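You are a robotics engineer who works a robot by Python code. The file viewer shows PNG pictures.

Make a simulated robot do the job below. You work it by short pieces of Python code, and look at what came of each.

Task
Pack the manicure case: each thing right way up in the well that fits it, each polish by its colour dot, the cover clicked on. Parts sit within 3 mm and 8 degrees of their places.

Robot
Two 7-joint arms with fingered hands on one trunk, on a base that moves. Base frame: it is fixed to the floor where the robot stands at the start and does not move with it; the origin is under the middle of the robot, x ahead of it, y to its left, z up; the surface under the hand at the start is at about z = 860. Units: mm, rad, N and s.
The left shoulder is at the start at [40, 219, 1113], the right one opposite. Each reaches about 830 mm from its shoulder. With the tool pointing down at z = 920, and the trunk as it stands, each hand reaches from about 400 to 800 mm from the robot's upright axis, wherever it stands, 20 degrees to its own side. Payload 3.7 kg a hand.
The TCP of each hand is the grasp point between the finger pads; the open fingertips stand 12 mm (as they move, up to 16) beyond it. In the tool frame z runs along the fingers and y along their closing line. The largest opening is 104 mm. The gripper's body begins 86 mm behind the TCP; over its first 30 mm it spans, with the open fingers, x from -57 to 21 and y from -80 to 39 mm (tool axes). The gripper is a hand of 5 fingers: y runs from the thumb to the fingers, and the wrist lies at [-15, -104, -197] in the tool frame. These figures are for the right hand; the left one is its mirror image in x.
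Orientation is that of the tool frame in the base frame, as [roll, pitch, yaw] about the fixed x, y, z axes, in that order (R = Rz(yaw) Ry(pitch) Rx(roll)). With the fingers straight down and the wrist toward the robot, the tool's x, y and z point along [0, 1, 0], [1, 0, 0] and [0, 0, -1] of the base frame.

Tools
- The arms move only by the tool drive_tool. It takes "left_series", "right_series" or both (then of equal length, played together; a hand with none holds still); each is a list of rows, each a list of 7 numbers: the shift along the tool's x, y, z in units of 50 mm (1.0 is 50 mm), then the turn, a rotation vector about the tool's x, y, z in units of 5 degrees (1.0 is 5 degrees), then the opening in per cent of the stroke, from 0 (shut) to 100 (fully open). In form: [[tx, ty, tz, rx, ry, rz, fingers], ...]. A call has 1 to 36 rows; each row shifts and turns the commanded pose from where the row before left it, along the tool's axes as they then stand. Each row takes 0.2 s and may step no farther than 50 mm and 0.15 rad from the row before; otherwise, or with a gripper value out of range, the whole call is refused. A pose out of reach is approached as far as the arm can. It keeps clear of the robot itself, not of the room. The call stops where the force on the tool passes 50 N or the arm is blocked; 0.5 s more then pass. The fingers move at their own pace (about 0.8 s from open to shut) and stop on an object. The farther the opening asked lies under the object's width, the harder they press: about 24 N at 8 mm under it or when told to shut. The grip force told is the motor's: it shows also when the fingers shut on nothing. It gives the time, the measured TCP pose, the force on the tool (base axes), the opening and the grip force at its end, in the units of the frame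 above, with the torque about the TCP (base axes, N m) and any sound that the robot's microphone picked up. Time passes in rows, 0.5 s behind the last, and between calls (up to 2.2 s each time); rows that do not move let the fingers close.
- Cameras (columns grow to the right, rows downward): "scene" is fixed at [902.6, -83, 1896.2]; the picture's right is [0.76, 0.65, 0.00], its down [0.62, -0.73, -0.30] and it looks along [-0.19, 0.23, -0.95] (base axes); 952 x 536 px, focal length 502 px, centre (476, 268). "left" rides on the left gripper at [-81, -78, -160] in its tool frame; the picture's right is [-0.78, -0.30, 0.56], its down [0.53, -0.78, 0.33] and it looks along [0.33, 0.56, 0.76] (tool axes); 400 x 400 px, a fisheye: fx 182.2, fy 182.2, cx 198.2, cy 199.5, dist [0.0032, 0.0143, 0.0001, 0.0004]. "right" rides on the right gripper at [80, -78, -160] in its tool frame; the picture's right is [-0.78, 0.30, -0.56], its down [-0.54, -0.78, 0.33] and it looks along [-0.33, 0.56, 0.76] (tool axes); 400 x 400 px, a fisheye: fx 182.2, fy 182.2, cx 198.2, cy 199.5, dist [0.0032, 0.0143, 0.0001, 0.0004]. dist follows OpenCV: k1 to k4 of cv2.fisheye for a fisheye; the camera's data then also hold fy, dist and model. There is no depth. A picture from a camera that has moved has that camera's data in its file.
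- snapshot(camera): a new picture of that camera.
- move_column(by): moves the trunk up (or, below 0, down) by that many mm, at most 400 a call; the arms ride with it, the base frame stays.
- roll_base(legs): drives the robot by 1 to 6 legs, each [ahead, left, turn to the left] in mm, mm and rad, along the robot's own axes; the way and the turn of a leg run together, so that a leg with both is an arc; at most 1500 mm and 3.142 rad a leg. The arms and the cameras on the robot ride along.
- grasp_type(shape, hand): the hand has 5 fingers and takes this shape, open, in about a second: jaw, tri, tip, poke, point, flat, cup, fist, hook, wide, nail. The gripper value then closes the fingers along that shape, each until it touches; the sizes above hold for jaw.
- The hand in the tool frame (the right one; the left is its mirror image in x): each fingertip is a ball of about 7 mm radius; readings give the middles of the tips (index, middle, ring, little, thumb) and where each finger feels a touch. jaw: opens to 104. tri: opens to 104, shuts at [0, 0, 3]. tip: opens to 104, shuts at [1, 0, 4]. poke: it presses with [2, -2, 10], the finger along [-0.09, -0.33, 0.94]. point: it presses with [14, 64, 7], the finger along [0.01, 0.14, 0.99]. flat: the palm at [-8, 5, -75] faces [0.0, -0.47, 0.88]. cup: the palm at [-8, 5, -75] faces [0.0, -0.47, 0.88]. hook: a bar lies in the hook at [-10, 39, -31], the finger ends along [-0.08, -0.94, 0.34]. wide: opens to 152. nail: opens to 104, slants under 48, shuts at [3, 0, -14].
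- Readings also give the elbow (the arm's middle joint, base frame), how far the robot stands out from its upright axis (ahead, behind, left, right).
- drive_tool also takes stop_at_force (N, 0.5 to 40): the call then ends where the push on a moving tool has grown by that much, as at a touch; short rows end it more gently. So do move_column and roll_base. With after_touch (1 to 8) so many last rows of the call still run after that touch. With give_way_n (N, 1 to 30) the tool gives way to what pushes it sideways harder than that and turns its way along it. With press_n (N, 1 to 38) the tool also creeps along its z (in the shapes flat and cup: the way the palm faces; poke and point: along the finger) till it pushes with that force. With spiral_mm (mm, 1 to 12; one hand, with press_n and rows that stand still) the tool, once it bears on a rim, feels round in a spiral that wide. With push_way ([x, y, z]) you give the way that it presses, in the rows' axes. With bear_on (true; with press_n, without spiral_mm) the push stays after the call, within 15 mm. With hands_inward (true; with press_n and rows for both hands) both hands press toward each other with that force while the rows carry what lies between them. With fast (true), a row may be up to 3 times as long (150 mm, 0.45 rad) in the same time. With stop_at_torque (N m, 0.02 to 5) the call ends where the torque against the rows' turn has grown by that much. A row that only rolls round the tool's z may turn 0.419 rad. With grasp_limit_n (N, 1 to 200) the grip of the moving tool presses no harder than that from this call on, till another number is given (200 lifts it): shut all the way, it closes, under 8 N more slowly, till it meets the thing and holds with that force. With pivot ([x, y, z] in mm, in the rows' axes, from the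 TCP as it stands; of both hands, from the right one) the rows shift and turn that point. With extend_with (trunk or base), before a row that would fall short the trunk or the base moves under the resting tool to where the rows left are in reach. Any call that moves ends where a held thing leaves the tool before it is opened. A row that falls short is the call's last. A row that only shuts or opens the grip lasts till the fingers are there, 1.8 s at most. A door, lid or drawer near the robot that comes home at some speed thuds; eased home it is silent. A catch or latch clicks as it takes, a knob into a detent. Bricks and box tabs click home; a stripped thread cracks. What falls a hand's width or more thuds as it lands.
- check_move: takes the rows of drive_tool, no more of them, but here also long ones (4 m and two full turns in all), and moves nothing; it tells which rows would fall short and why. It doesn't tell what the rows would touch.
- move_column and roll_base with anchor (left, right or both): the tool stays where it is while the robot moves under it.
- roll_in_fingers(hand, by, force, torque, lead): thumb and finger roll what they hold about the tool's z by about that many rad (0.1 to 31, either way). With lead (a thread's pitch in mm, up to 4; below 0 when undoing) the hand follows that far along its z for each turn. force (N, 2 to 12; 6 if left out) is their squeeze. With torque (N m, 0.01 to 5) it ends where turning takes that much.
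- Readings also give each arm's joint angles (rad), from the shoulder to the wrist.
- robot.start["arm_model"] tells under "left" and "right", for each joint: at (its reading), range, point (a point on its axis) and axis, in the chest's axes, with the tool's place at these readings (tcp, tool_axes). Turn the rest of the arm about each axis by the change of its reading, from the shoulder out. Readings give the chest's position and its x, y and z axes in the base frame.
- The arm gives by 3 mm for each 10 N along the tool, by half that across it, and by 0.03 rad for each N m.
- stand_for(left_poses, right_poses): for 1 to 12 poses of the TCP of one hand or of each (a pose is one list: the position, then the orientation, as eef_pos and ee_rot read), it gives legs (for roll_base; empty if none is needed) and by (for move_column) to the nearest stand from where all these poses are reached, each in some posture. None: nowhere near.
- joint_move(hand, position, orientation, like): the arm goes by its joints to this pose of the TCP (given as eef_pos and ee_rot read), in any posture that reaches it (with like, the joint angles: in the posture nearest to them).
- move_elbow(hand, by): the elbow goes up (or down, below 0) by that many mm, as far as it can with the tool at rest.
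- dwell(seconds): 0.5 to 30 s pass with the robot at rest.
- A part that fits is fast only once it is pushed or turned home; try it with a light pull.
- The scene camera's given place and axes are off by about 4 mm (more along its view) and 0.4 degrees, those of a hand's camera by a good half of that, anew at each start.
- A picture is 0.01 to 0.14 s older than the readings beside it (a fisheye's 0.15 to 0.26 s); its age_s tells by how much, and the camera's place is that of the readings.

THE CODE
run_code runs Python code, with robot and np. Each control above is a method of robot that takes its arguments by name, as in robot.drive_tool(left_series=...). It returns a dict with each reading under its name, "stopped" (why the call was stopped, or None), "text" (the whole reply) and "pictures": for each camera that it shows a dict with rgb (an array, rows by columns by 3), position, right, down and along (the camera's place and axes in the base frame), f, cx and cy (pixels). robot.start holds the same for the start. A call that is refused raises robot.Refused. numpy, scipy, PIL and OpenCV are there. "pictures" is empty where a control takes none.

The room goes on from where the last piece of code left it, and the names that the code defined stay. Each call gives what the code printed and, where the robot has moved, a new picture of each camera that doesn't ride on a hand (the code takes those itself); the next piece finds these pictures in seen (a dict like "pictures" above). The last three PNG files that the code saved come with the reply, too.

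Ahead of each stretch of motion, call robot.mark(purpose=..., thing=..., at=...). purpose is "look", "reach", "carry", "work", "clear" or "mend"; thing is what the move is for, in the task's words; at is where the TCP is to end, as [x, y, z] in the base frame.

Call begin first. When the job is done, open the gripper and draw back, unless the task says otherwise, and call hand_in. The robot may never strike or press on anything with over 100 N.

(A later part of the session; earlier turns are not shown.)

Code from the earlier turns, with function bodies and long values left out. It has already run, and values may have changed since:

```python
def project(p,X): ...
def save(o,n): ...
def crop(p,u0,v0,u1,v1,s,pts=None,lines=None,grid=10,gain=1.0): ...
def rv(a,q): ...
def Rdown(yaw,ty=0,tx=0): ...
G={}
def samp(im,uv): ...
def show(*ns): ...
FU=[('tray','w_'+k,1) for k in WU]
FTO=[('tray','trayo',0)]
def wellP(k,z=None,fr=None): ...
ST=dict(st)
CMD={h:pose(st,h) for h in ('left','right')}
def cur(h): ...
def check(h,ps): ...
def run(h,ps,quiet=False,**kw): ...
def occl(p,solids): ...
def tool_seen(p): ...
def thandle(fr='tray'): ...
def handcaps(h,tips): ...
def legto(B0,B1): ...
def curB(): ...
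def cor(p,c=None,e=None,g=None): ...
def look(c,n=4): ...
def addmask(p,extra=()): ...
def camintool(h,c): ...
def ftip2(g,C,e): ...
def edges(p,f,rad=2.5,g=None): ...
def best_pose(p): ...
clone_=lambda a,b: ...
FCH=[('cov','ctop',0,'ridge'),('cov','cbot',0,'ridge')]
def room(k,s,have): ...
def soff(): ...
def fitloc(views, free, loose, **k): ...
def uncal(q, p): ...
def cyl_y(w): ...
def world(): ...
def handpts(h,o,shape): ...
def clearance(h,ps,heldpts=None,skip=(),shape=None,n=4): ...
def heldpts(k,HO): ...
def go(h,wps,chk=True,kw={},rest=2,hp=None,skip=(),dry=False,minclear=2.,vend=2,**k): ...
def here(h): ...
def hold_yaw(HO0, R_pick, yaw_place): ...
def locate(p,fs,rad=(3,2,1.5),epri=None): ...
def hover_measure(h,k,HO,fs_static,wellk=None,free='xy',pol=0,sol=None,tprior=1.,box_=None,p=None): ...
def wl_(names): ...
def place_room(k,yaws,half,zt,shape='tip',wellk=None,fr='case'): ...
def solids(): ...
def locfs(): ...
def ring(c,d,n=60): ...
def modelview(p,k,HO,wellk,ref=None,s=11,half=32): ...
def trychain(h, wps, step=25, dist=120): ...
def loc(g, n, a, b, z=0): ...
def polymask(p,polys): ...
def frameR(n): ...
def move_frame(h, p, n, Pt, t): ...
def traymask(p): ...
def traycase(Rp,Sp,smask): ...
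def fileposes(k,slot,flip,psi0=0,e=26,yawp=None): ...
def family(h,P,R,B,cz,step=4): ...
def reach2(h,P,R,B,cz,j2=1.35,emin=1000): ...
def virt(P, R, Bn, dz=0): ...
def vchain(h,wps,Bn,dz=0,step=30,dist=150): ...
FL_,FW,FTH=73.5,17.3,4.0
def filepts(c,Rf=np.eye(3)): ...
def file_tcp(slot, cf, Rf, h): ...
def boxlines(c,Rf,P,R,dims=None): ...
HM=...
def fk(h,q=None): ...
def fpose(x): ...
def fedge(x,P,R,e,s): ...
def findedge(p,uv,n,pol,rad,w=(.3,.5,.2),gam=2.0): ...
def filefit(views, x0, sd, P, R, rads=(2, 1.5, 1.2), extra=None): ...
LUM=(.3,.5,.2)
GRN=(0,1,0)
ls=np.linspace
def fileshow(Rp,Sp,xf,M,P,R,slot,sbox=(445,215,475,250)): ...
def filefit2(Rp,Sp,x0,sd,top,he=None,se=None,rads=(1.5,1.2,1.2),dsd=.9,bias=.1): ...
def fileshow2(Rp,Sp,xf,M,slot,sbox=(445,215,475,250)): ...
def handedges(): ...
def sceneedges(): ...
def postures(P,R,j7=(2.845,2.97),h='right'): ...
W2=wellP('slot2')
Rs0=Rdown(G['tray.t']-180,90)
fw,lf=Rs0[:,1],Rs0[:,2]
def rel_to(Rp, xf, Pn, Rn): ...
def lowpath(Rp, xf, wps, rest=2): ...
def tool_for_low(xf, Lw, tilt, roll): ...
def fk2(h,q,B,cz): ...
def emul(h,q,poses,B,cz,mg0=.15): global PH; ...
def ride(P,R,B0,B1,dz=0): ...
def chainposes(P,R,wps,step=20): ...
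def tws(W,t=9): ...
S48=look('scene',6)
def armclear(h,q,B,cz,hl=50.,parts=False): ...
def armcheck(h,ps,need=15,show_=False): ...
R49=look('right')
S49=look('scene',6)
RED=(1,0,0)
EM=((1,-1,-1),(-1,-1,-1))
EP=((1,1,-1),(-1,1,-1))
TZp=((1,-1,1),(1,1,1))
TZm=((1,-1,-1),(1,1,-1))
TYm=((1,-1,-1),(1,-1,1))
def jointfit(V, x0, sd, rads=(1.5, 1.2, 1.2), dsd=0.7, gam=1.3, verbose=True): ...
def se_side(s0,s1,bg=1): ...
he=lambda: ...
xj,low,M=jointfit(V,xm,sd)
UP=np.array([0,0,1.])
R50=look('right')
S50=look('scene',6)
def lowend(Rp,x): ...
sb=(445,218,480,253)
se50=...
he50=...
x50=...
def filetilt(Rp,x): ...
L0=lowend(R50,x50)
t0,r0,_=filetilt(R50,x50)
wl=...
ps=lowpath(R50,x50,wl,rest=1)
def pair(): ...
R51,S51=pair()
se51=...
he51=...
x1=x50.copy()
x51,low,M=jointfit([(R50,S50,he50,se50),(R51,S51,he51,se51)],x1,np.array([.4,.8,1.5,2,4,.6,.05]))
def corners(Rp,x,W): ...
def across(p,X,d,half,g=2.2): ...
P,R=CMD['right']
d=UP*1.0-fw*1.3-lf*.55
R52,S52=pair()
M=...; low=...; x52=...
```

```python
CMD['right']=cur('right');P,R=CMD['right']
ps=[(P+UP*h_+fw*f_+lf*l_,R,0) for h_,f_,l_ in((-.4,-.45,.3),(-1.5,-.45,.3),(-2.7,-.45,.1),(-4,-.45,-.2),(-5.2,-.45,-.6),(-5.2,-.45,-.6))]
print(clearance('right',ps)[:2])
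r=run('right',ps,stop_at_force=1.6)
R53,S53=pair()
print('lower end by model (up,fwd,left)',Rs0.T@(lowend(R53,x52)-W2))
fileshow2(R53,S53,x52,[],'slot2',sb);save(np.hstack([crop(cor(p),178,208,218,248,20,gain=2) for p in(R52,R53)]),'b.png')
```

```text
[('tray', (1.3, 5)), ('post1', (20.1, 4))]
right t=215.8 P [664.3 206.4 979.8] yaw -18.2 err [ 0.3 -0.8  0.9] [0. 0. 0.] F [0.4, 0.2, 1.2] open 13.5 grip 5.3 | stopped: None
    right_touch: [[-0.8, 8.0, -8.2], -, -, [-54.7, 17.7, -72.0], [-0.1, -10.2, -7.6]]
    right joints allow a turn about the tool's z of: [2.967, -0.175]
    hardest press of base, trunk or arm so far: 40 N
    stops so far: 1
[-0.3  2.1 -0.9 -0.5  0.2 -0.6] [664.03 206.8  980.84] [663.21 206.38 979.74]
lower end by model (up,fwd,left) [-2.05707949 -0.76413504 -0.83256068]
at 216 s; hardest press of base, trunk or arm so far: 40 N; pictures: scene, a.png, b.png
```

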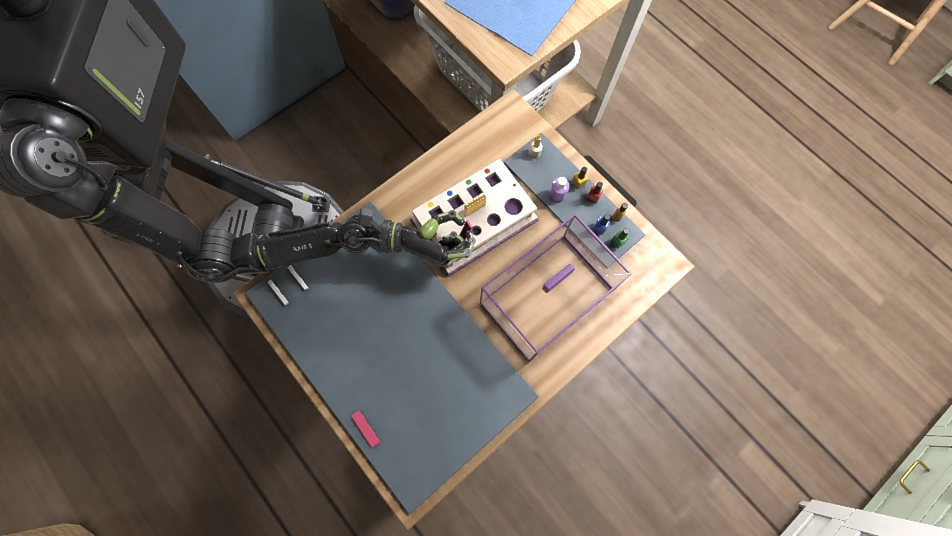

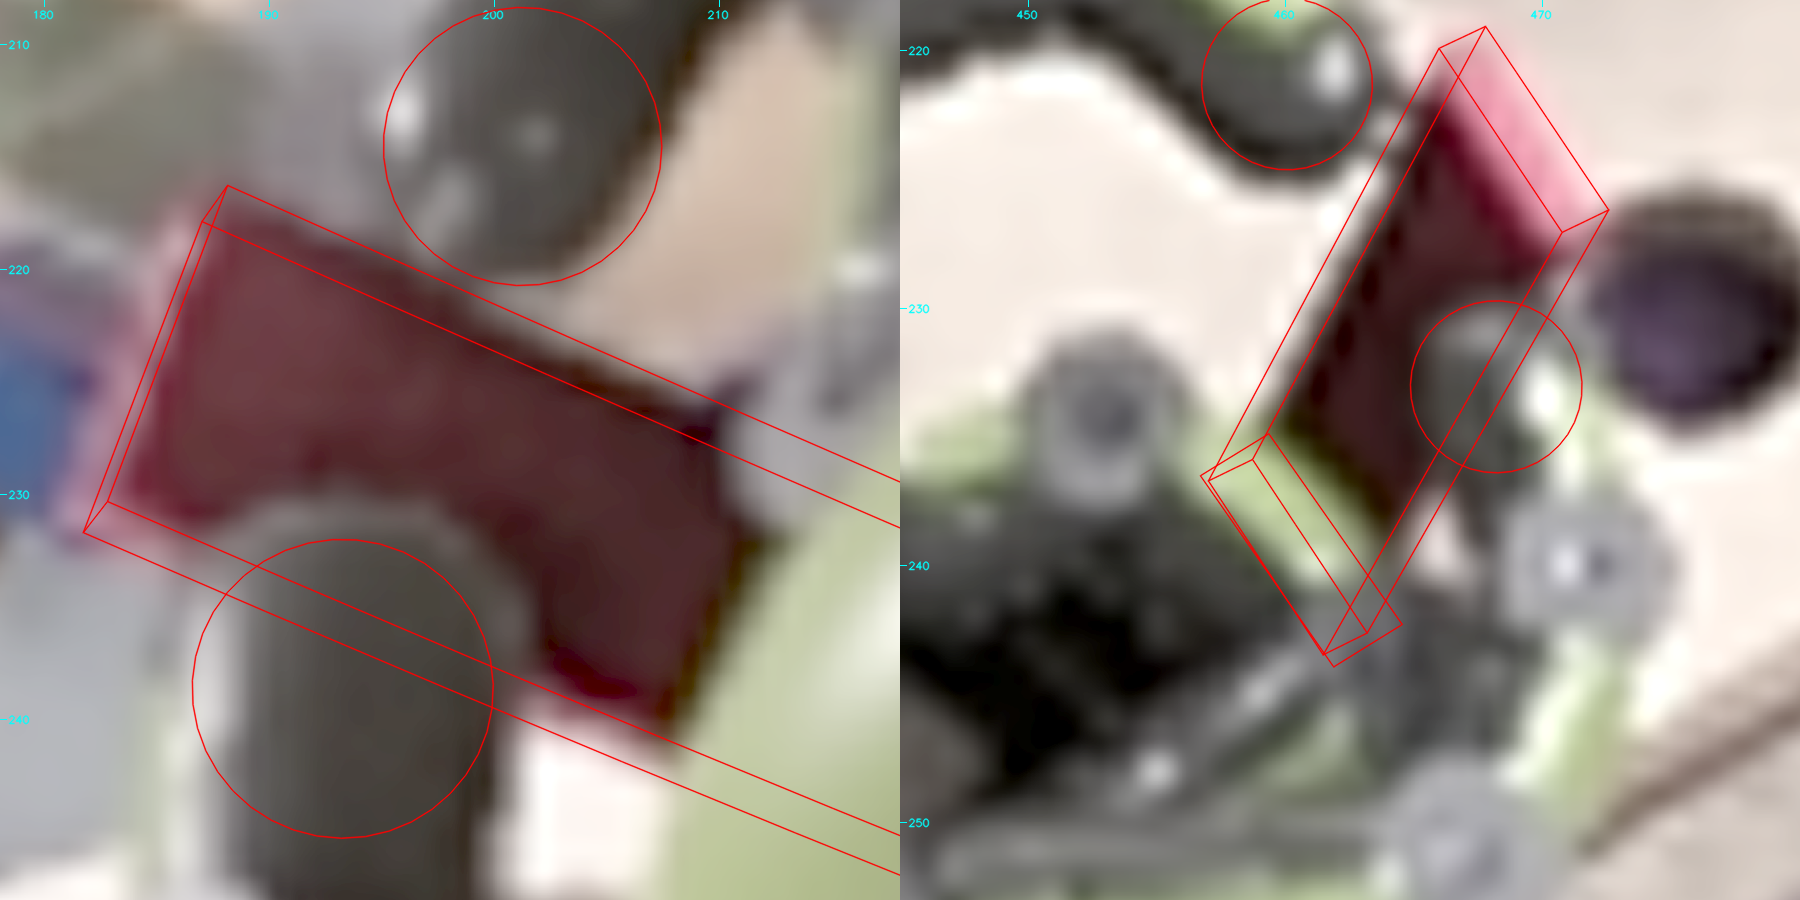

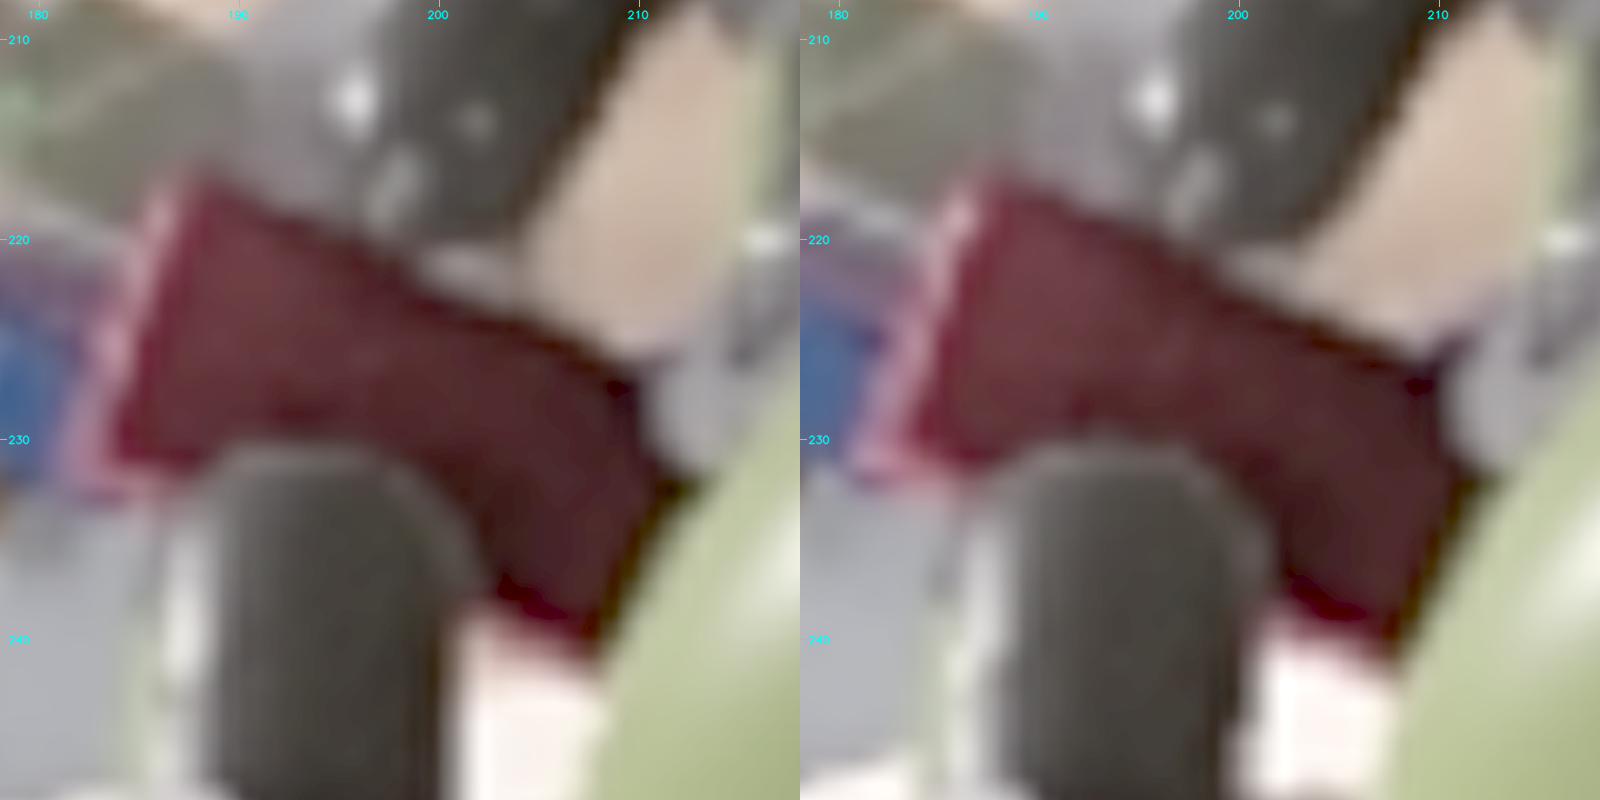

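```python
def straighten(steps,pin=(0,0,-7.)):
    # steps: (right, down, back, tip back deg, roll back deg), all from now, about the pinch
    CMD['right']=cur('right');P,R=CMD['right'];pin=np.array(pin);X=P+R@pin;ps=[]
    for s,d,b,al,ro in steps:
        Rn=rv(fw,np.radians(-al))@rv(lf,np.radians(-ro))@R;ps.append((X-lf*s-UP*d-fw*b-Rn@pin,Rn,0))
    return ps
ps=straighten([(2.5,0,.3,1.5,.3),(5.5,1,.6,3,.7),(8.5,2.3,1,4.5,1.1),(11.5,3.7,1.4,6,1.5),(14,5,1.7,7.2,1.8),(15.5,6,1.9,8,2)]);ps.append(ps[-1])
print(ps[-1][1].round(2));print(clearance('right',ps)[:2],check('right',ps).split('\n')[0]);armcheck('right',ps)
r=run('right',ps,stop_at_force=3);print(ST['right_fingertips'])
R54,S54=pair()
x54=x52.copy();x54[4]=6;x54[1]=-8;print('lower end by guess (up,fwd,left)',Rs0.T@(lowend(R54,x54)-W2))
fileshow2(R54,S54,x54,[],'slot2',(440,215,475,250));save(np.hstack([crop(cor(p),178,208,218,248,20,gain=2) for p in(R53,R54)]),'b.png');save(crop(cor(S54),440,215,475,250,26,gain=1.4),'c.png')
```

```text
[[ 0.05  0.95  0.31]
 [ 0.12 -0.31  0.94]
 [ 0.99 -0.01 -0.13]]
[('tray', (2.8, 0)), ('post1', (22.0, 0))] every row is in reach
arm clearance (elbow, forearm, wrist) [41. 23. 50.] end [ 0.38  0.3  -0.39  1.5  -0.53 -0.49  2.42] elbow [ 330. -202.  952.] jump 0.05
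right t=217.3 P [659.3 191.2 972.2] yaw -18.3 err [ 1.2 -0.8 -0.6] [ 0.16 -0.06  0.07] F [0.3, 0.1, -0.3] open 12.8 grip 5.0 | stopped: None
    right_touch: [[-0.1, 8.0, -8.0], -, -, -, [0.8, -9.7, -8.0]]
    right joints allow a turn about the tool's z of: [3.142, -0.349]
    hardest press of base, trunk or arm so far: 40 N
    stops so far: 1
[[2.9, 13.0, -13.9], [-9.4, -2.8, -57.8], [-24.6, -4.7, -63.9], [-36.2, -7.0, -68.9], [4.6, -15.1, -15.5]]
[-1.   2.5 -1.6 -0.8 -0.7  1.7] [658.95 192.52 973.02] [658.21 191.18 972.14]
lower end by guess (up,fwd,left) [-11.26739021   0.89613037  -1.97342626]
at 217 s; hardest press of base, trunk or arm so far: 40 N; pictures: scene, a.png, b.png, c.png
```

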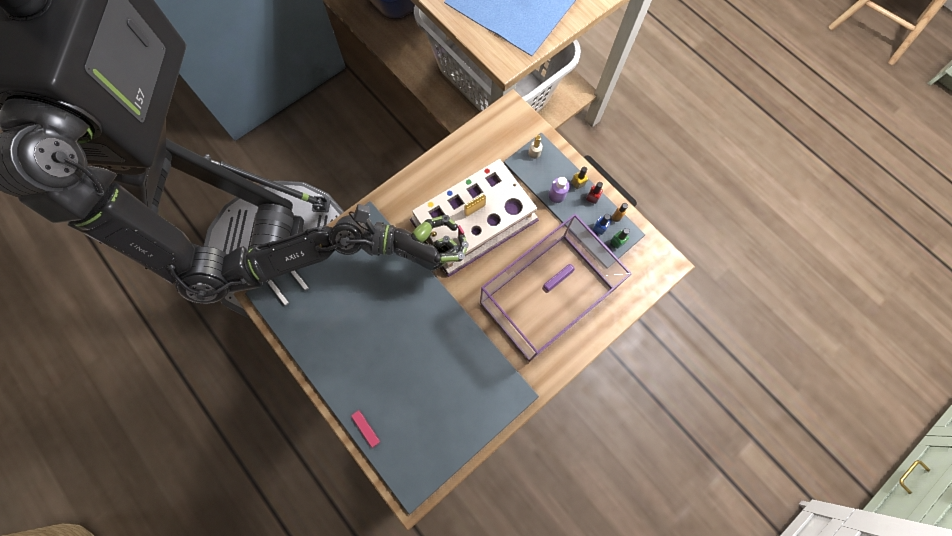

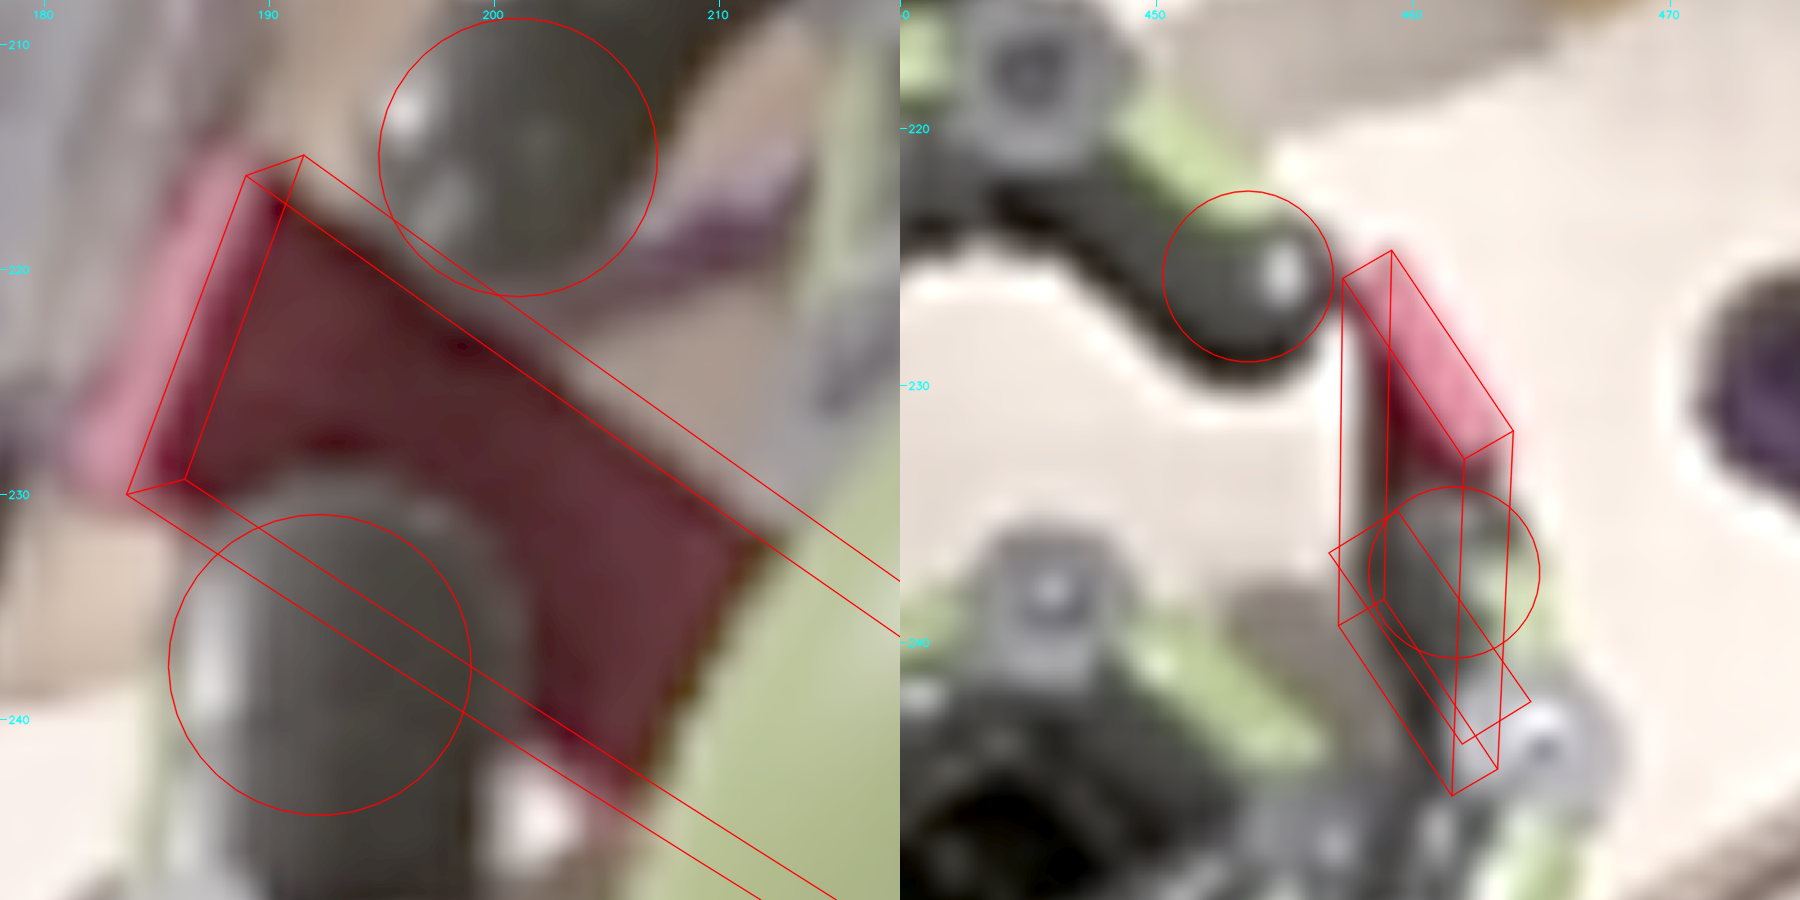

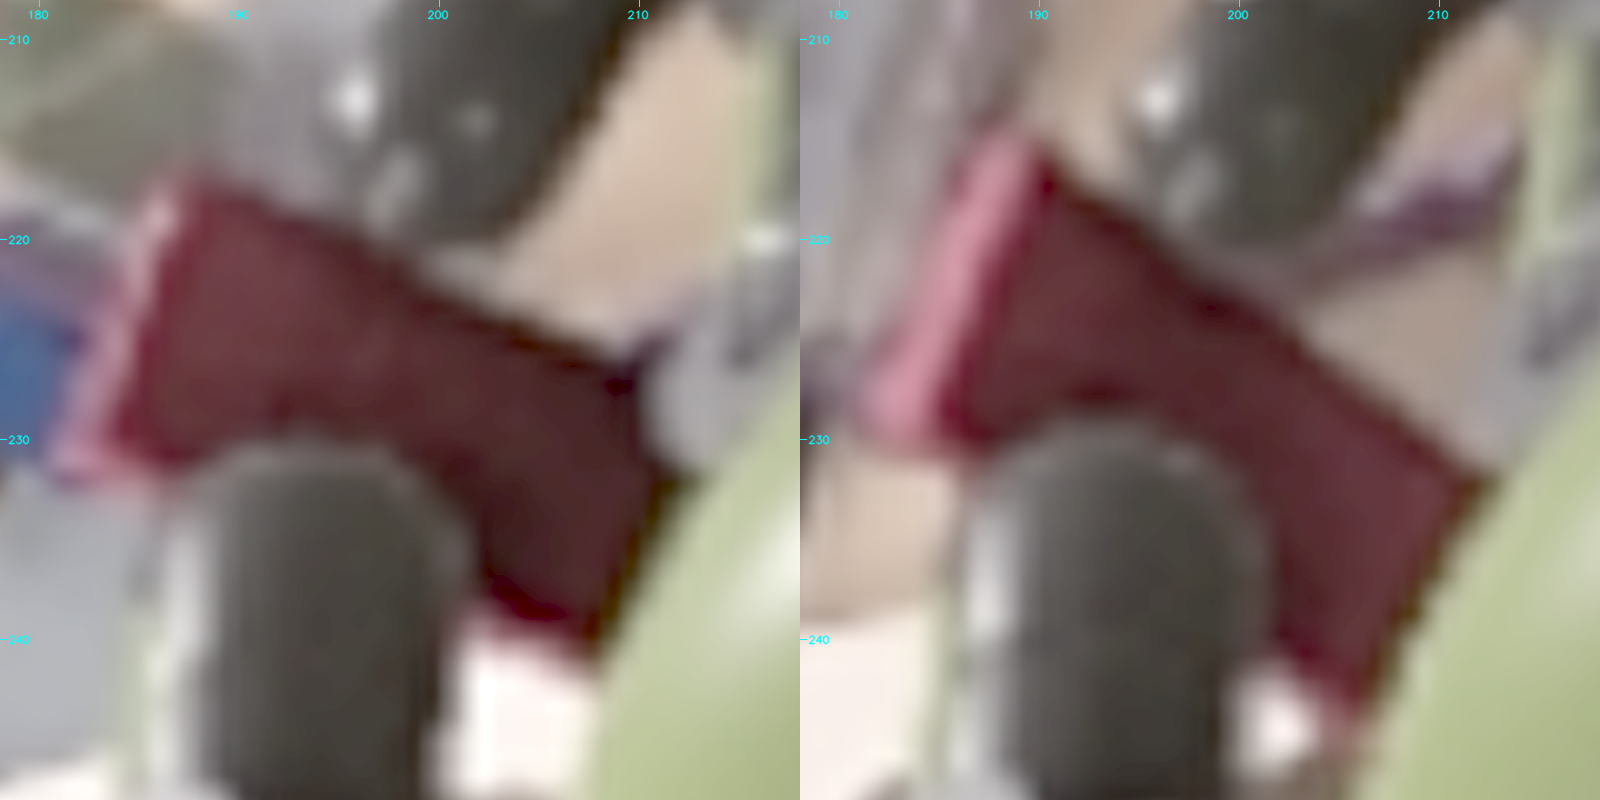

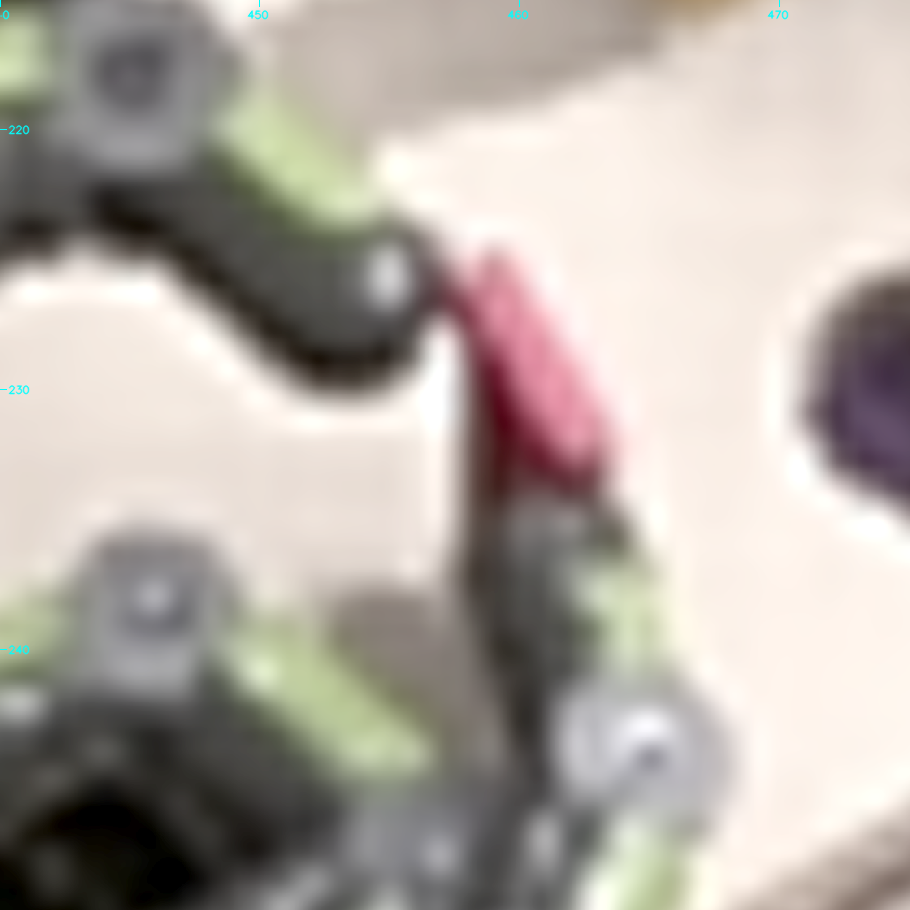

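```python
he54=[(EP,np.r_[ls(.03,.08,2),ls(.25,.36,4)],(0,1,0),1,GRN,.4),(TZm,ls(.15,.85,5),(1,0,0),1,LUM,.4),(TZp,ls(.15,.85,5),(0,0,1),1,(-1,1,0),.6)]
se54=[(EM,ls(.35,.75,6),(0,-1,-1),1,GRN,.25),(TZp,ls(.15,.85,4),(0,0,1),1,GRN,.35),(TZm,ls(.3,.8,4),(0,0,1),1,RED,.3),(TYm,[.6],(0,-1,0),1,GRN,.5)]
x1=x54.copy();x1[2]=13.7;x1[7:]=0
x54,low,M=jointfit([(R54,S54,he54,se54)],x1,np.array([.5,1,2,2,4,1,.05]),verbose=False);print('lower end (up,fwd,left)',Rs0.T@(low-W2),filetilt(R54,x54))
P,R=tool_seen(R54);top=P+x54[7:]+R@(fpose(x54)[0]+fpose(x54)[1]@[FL_/2,0,0]);print('top (up,fwd,left)',Rs0.T@(top-W2))
fileshow2(R54,S54,x54,M,'slot2',(440,215,475,250))
```

```text
x [-0.69 -7.12 14.56 -0.08  7.01  0.26  4.37 -0.13 -0.14] sd [0.45 0.6  0.58 1.83 1.   0.8  0.05 0.19 0.32] shifts [ 0.  -0.2 -0.1] 
lower end [654.87 185.6  914.99] sd (up,fwd,left) [0.95 1.07 1.02]
lower end (up,fwd,left) [-9.26579815  0.32583039 -0.46068943] (np.float64(0.5792162392616538), np.float64(1.0672587775885747), np.float64(-2.099091487532983))
top (up,fwd,left) [64.21769596  1.69484892  0.28219745]
at 217 s; hardest press of base, trunk or arm so far: 40 N; pictures: a.png
```

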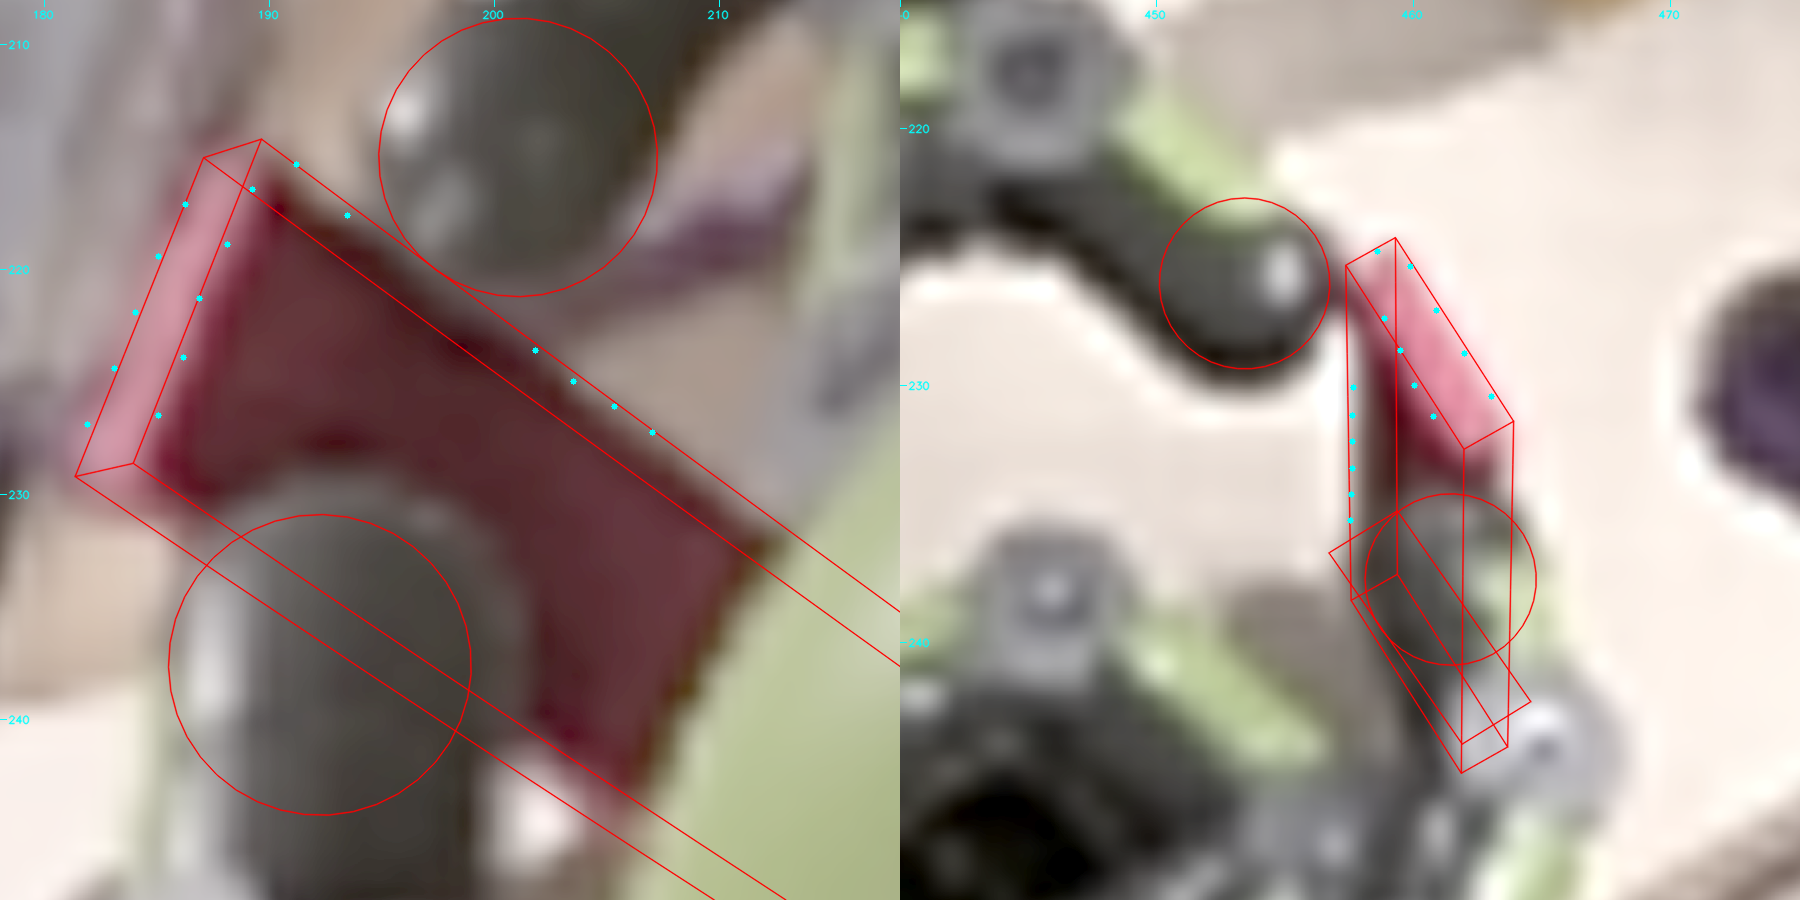

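```python
ps=straighten([(.2,.8,.3,1,.3),(.4,1.9,.6,2,.6),(.5,3,.8,2.3,.8),(.5,4,.8,2.3,.8)]);ps.append(ps[-1]);armcheck('right',ps)
r=run('right',ps,stop_at_force=1.8)
R55,S55=pair()
x1=x54.copy();x1[4]+=2;x1[7:]=0
x55,low,M=jointfit([(R55,S55,he54,se54)],x1,np.array([.5,1,2,2,4,1,.05]),verbose=False);print('lower end (up,fwd,left)',Rs0.T@(low-W2),filetilt(R55,x55))
P,R=tool_seen(R55);top=P+x55[7:]+R@(fpose(x55)[0]+fpose(x55)[1]@[FL_/2,0,0]);print('top (up,fwd,left)',Rs0.T@(top-W2))
fileshow2(R55,S55,x55,M,'slot2',(440,215,475,250))
```

```text
arm clearance (elbow, forearm, wrist) [42. 27. 62.] end [ 0.39  0.31 -0.41  1.5  -0.5  -0.51  2.39] elbow [ 334. -205.  954.] jump 0.02
right t=218.2 P [658.5 192.4 971.4] yaw -18.2 err [0.1 1.5 3.5] [ 1.32 -0.21  0.04] F [-1.7, -0.3, 0.3] open 0.7 grip 0.2 | stopped: stopped in row 3 (right hand): the held thing left the tool; the commanded pose is now the measured one
    right joints allow a turn about the tool's z of: [3.142, -0.349]
    hardest press of base, trunk or arm so far: 40 N
    stops so far: 1
    stopped in row 3 (right hand): the held thing left the tool; the commanded pose is now the measured one
[ 0.7  3.9 -2.3  0.9 -0.4 -0.5] [657.77 191.17 972.32] [657.41 192.38 971.34]
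x [-0.85 -4.73 12.18  3.05  4.63  1.32  4.38  0.2  -0.17] sd [0.42 0.74 0.7  2.54 1.43 0.97 0.05 0.26 0.33] shifts [0.3 0.3 0. ] 
lower end [652.7  183.54 911.93] sd (up,fwd,left) [1.04 1.2  1.42]
lower end (up,fwd,left) [-12.3304817   -1.18067098  -3.05191238] (np.float64(4.171065143220239), np.float64(1.7624446794203836), np.float64(0.9624514832923079))
top (up,fwd,left) [60.94016326  1.07986649  2.29154698]
at 218 s; hardest press of base, trunk or arm so far: 40 N; pictures: scene, a.png
```

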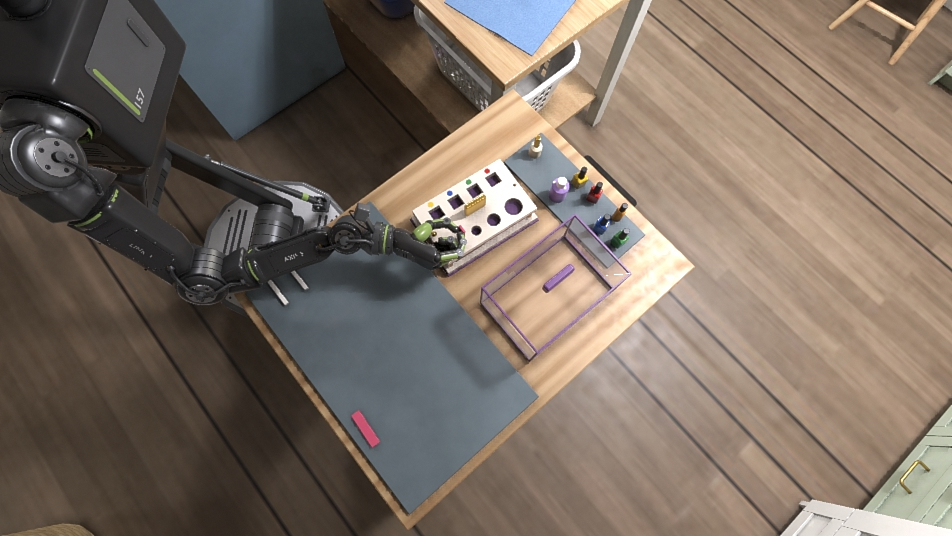

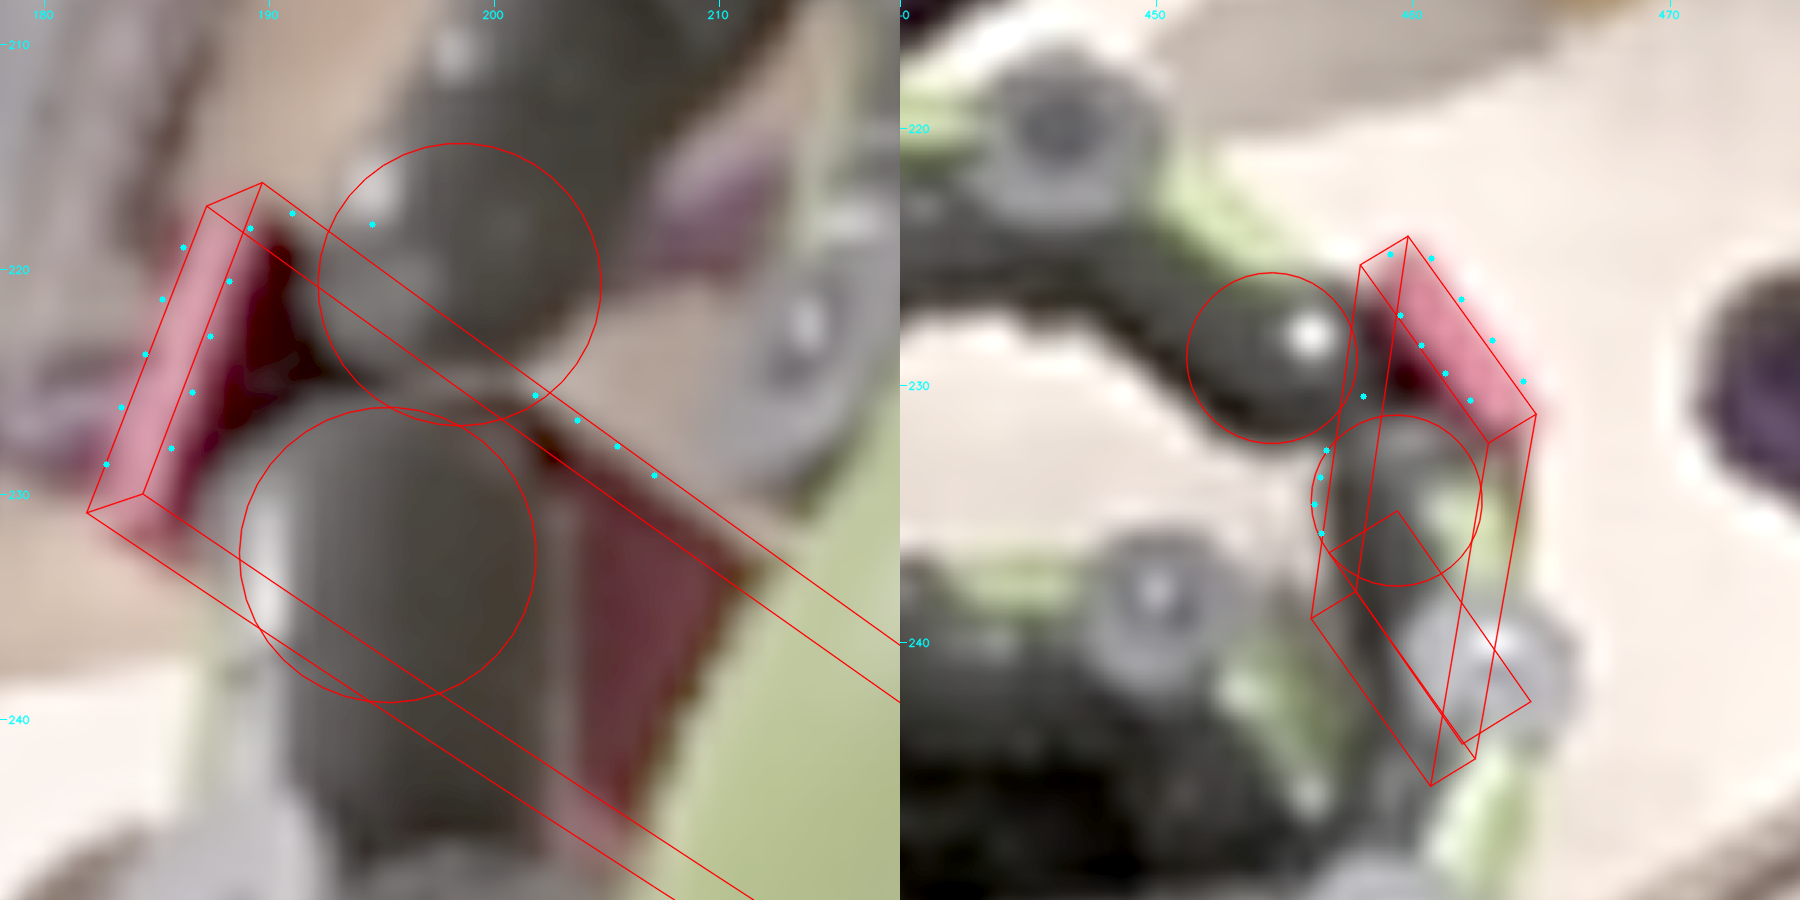

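```python
CMD['right']=cur('right');P,R=CMD['right']
robot.mark(purpose='clear',thing='nail file',at=(P-lf*40+UP*22).round(1).tolist())
ps=[(P-lf*s+UP*u,R,o) for s,u,o in((1,0,0),(2.2,0,0),(3.8,.3,0),(7,1,0),(14,4,8),(25,11,18),(36,19,25),(40,22,25),(40,22,25))];armcheck('right',ps)
r=run('right',ps)
R56,S56=pair()
def standing(slot,tilt=0,roll=0,off=(0,0),depth=12.):
    Rf=Rdown(G['tray.t']-180,90-tilt)@rv(np.array([0,0,1.]),np.radians(roll));Lw=wellP(slot)-UP*depth+fw*off[0]+lf*off[1];return boxlines([FL_/2,0,0],np.eye(3),Lw,Rf)
a=crop(cor(S56),445,215,475,250,25,gain=1.3,lines=standing('slot2',0,0,(0,-1)));q=cor(R56);c=project(q,W2+UP*35);b=crop(q,int(c[0])-40,int(c[1])-35,int(c[0])+30,int(c[1])+35,12.5,gain=1.8,lines=standing('slot2',0,0,(0,-1)));save(np.hstack([a,b]),'a.png')
```

```text
arm clearance (elbow, forearm, wrist) [40. 27. 61.] end [ 0.31  0.41 -0.37  1.68 -0.4  -0.56  2.35] elbow [ 331. -244.  954.] jump 0.06
right t=220.2 P [647.5 152.4 994.4] yaw -18.2 err [ 0.2 -1.6  1. ] [ 0.03  0.1  -0.01] F [-0.2, 0.1, 0.3] open 25.1 grip 0.2 | stopped: None
    right joints allow a turn about the tool's z of: [2.967, -5.411]
    hardest press of base, trunk or arm so far: 40 N
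    stops so far: 1
[-1.2  1.6 -1.7 -1.8 -0.3  0.1] [645.84 153.02 994.54] [646.41 152.38 994.34]
at 220 s; hardest press of base, trunk or arm so far: 40 N; pictures: scene, a.png
```

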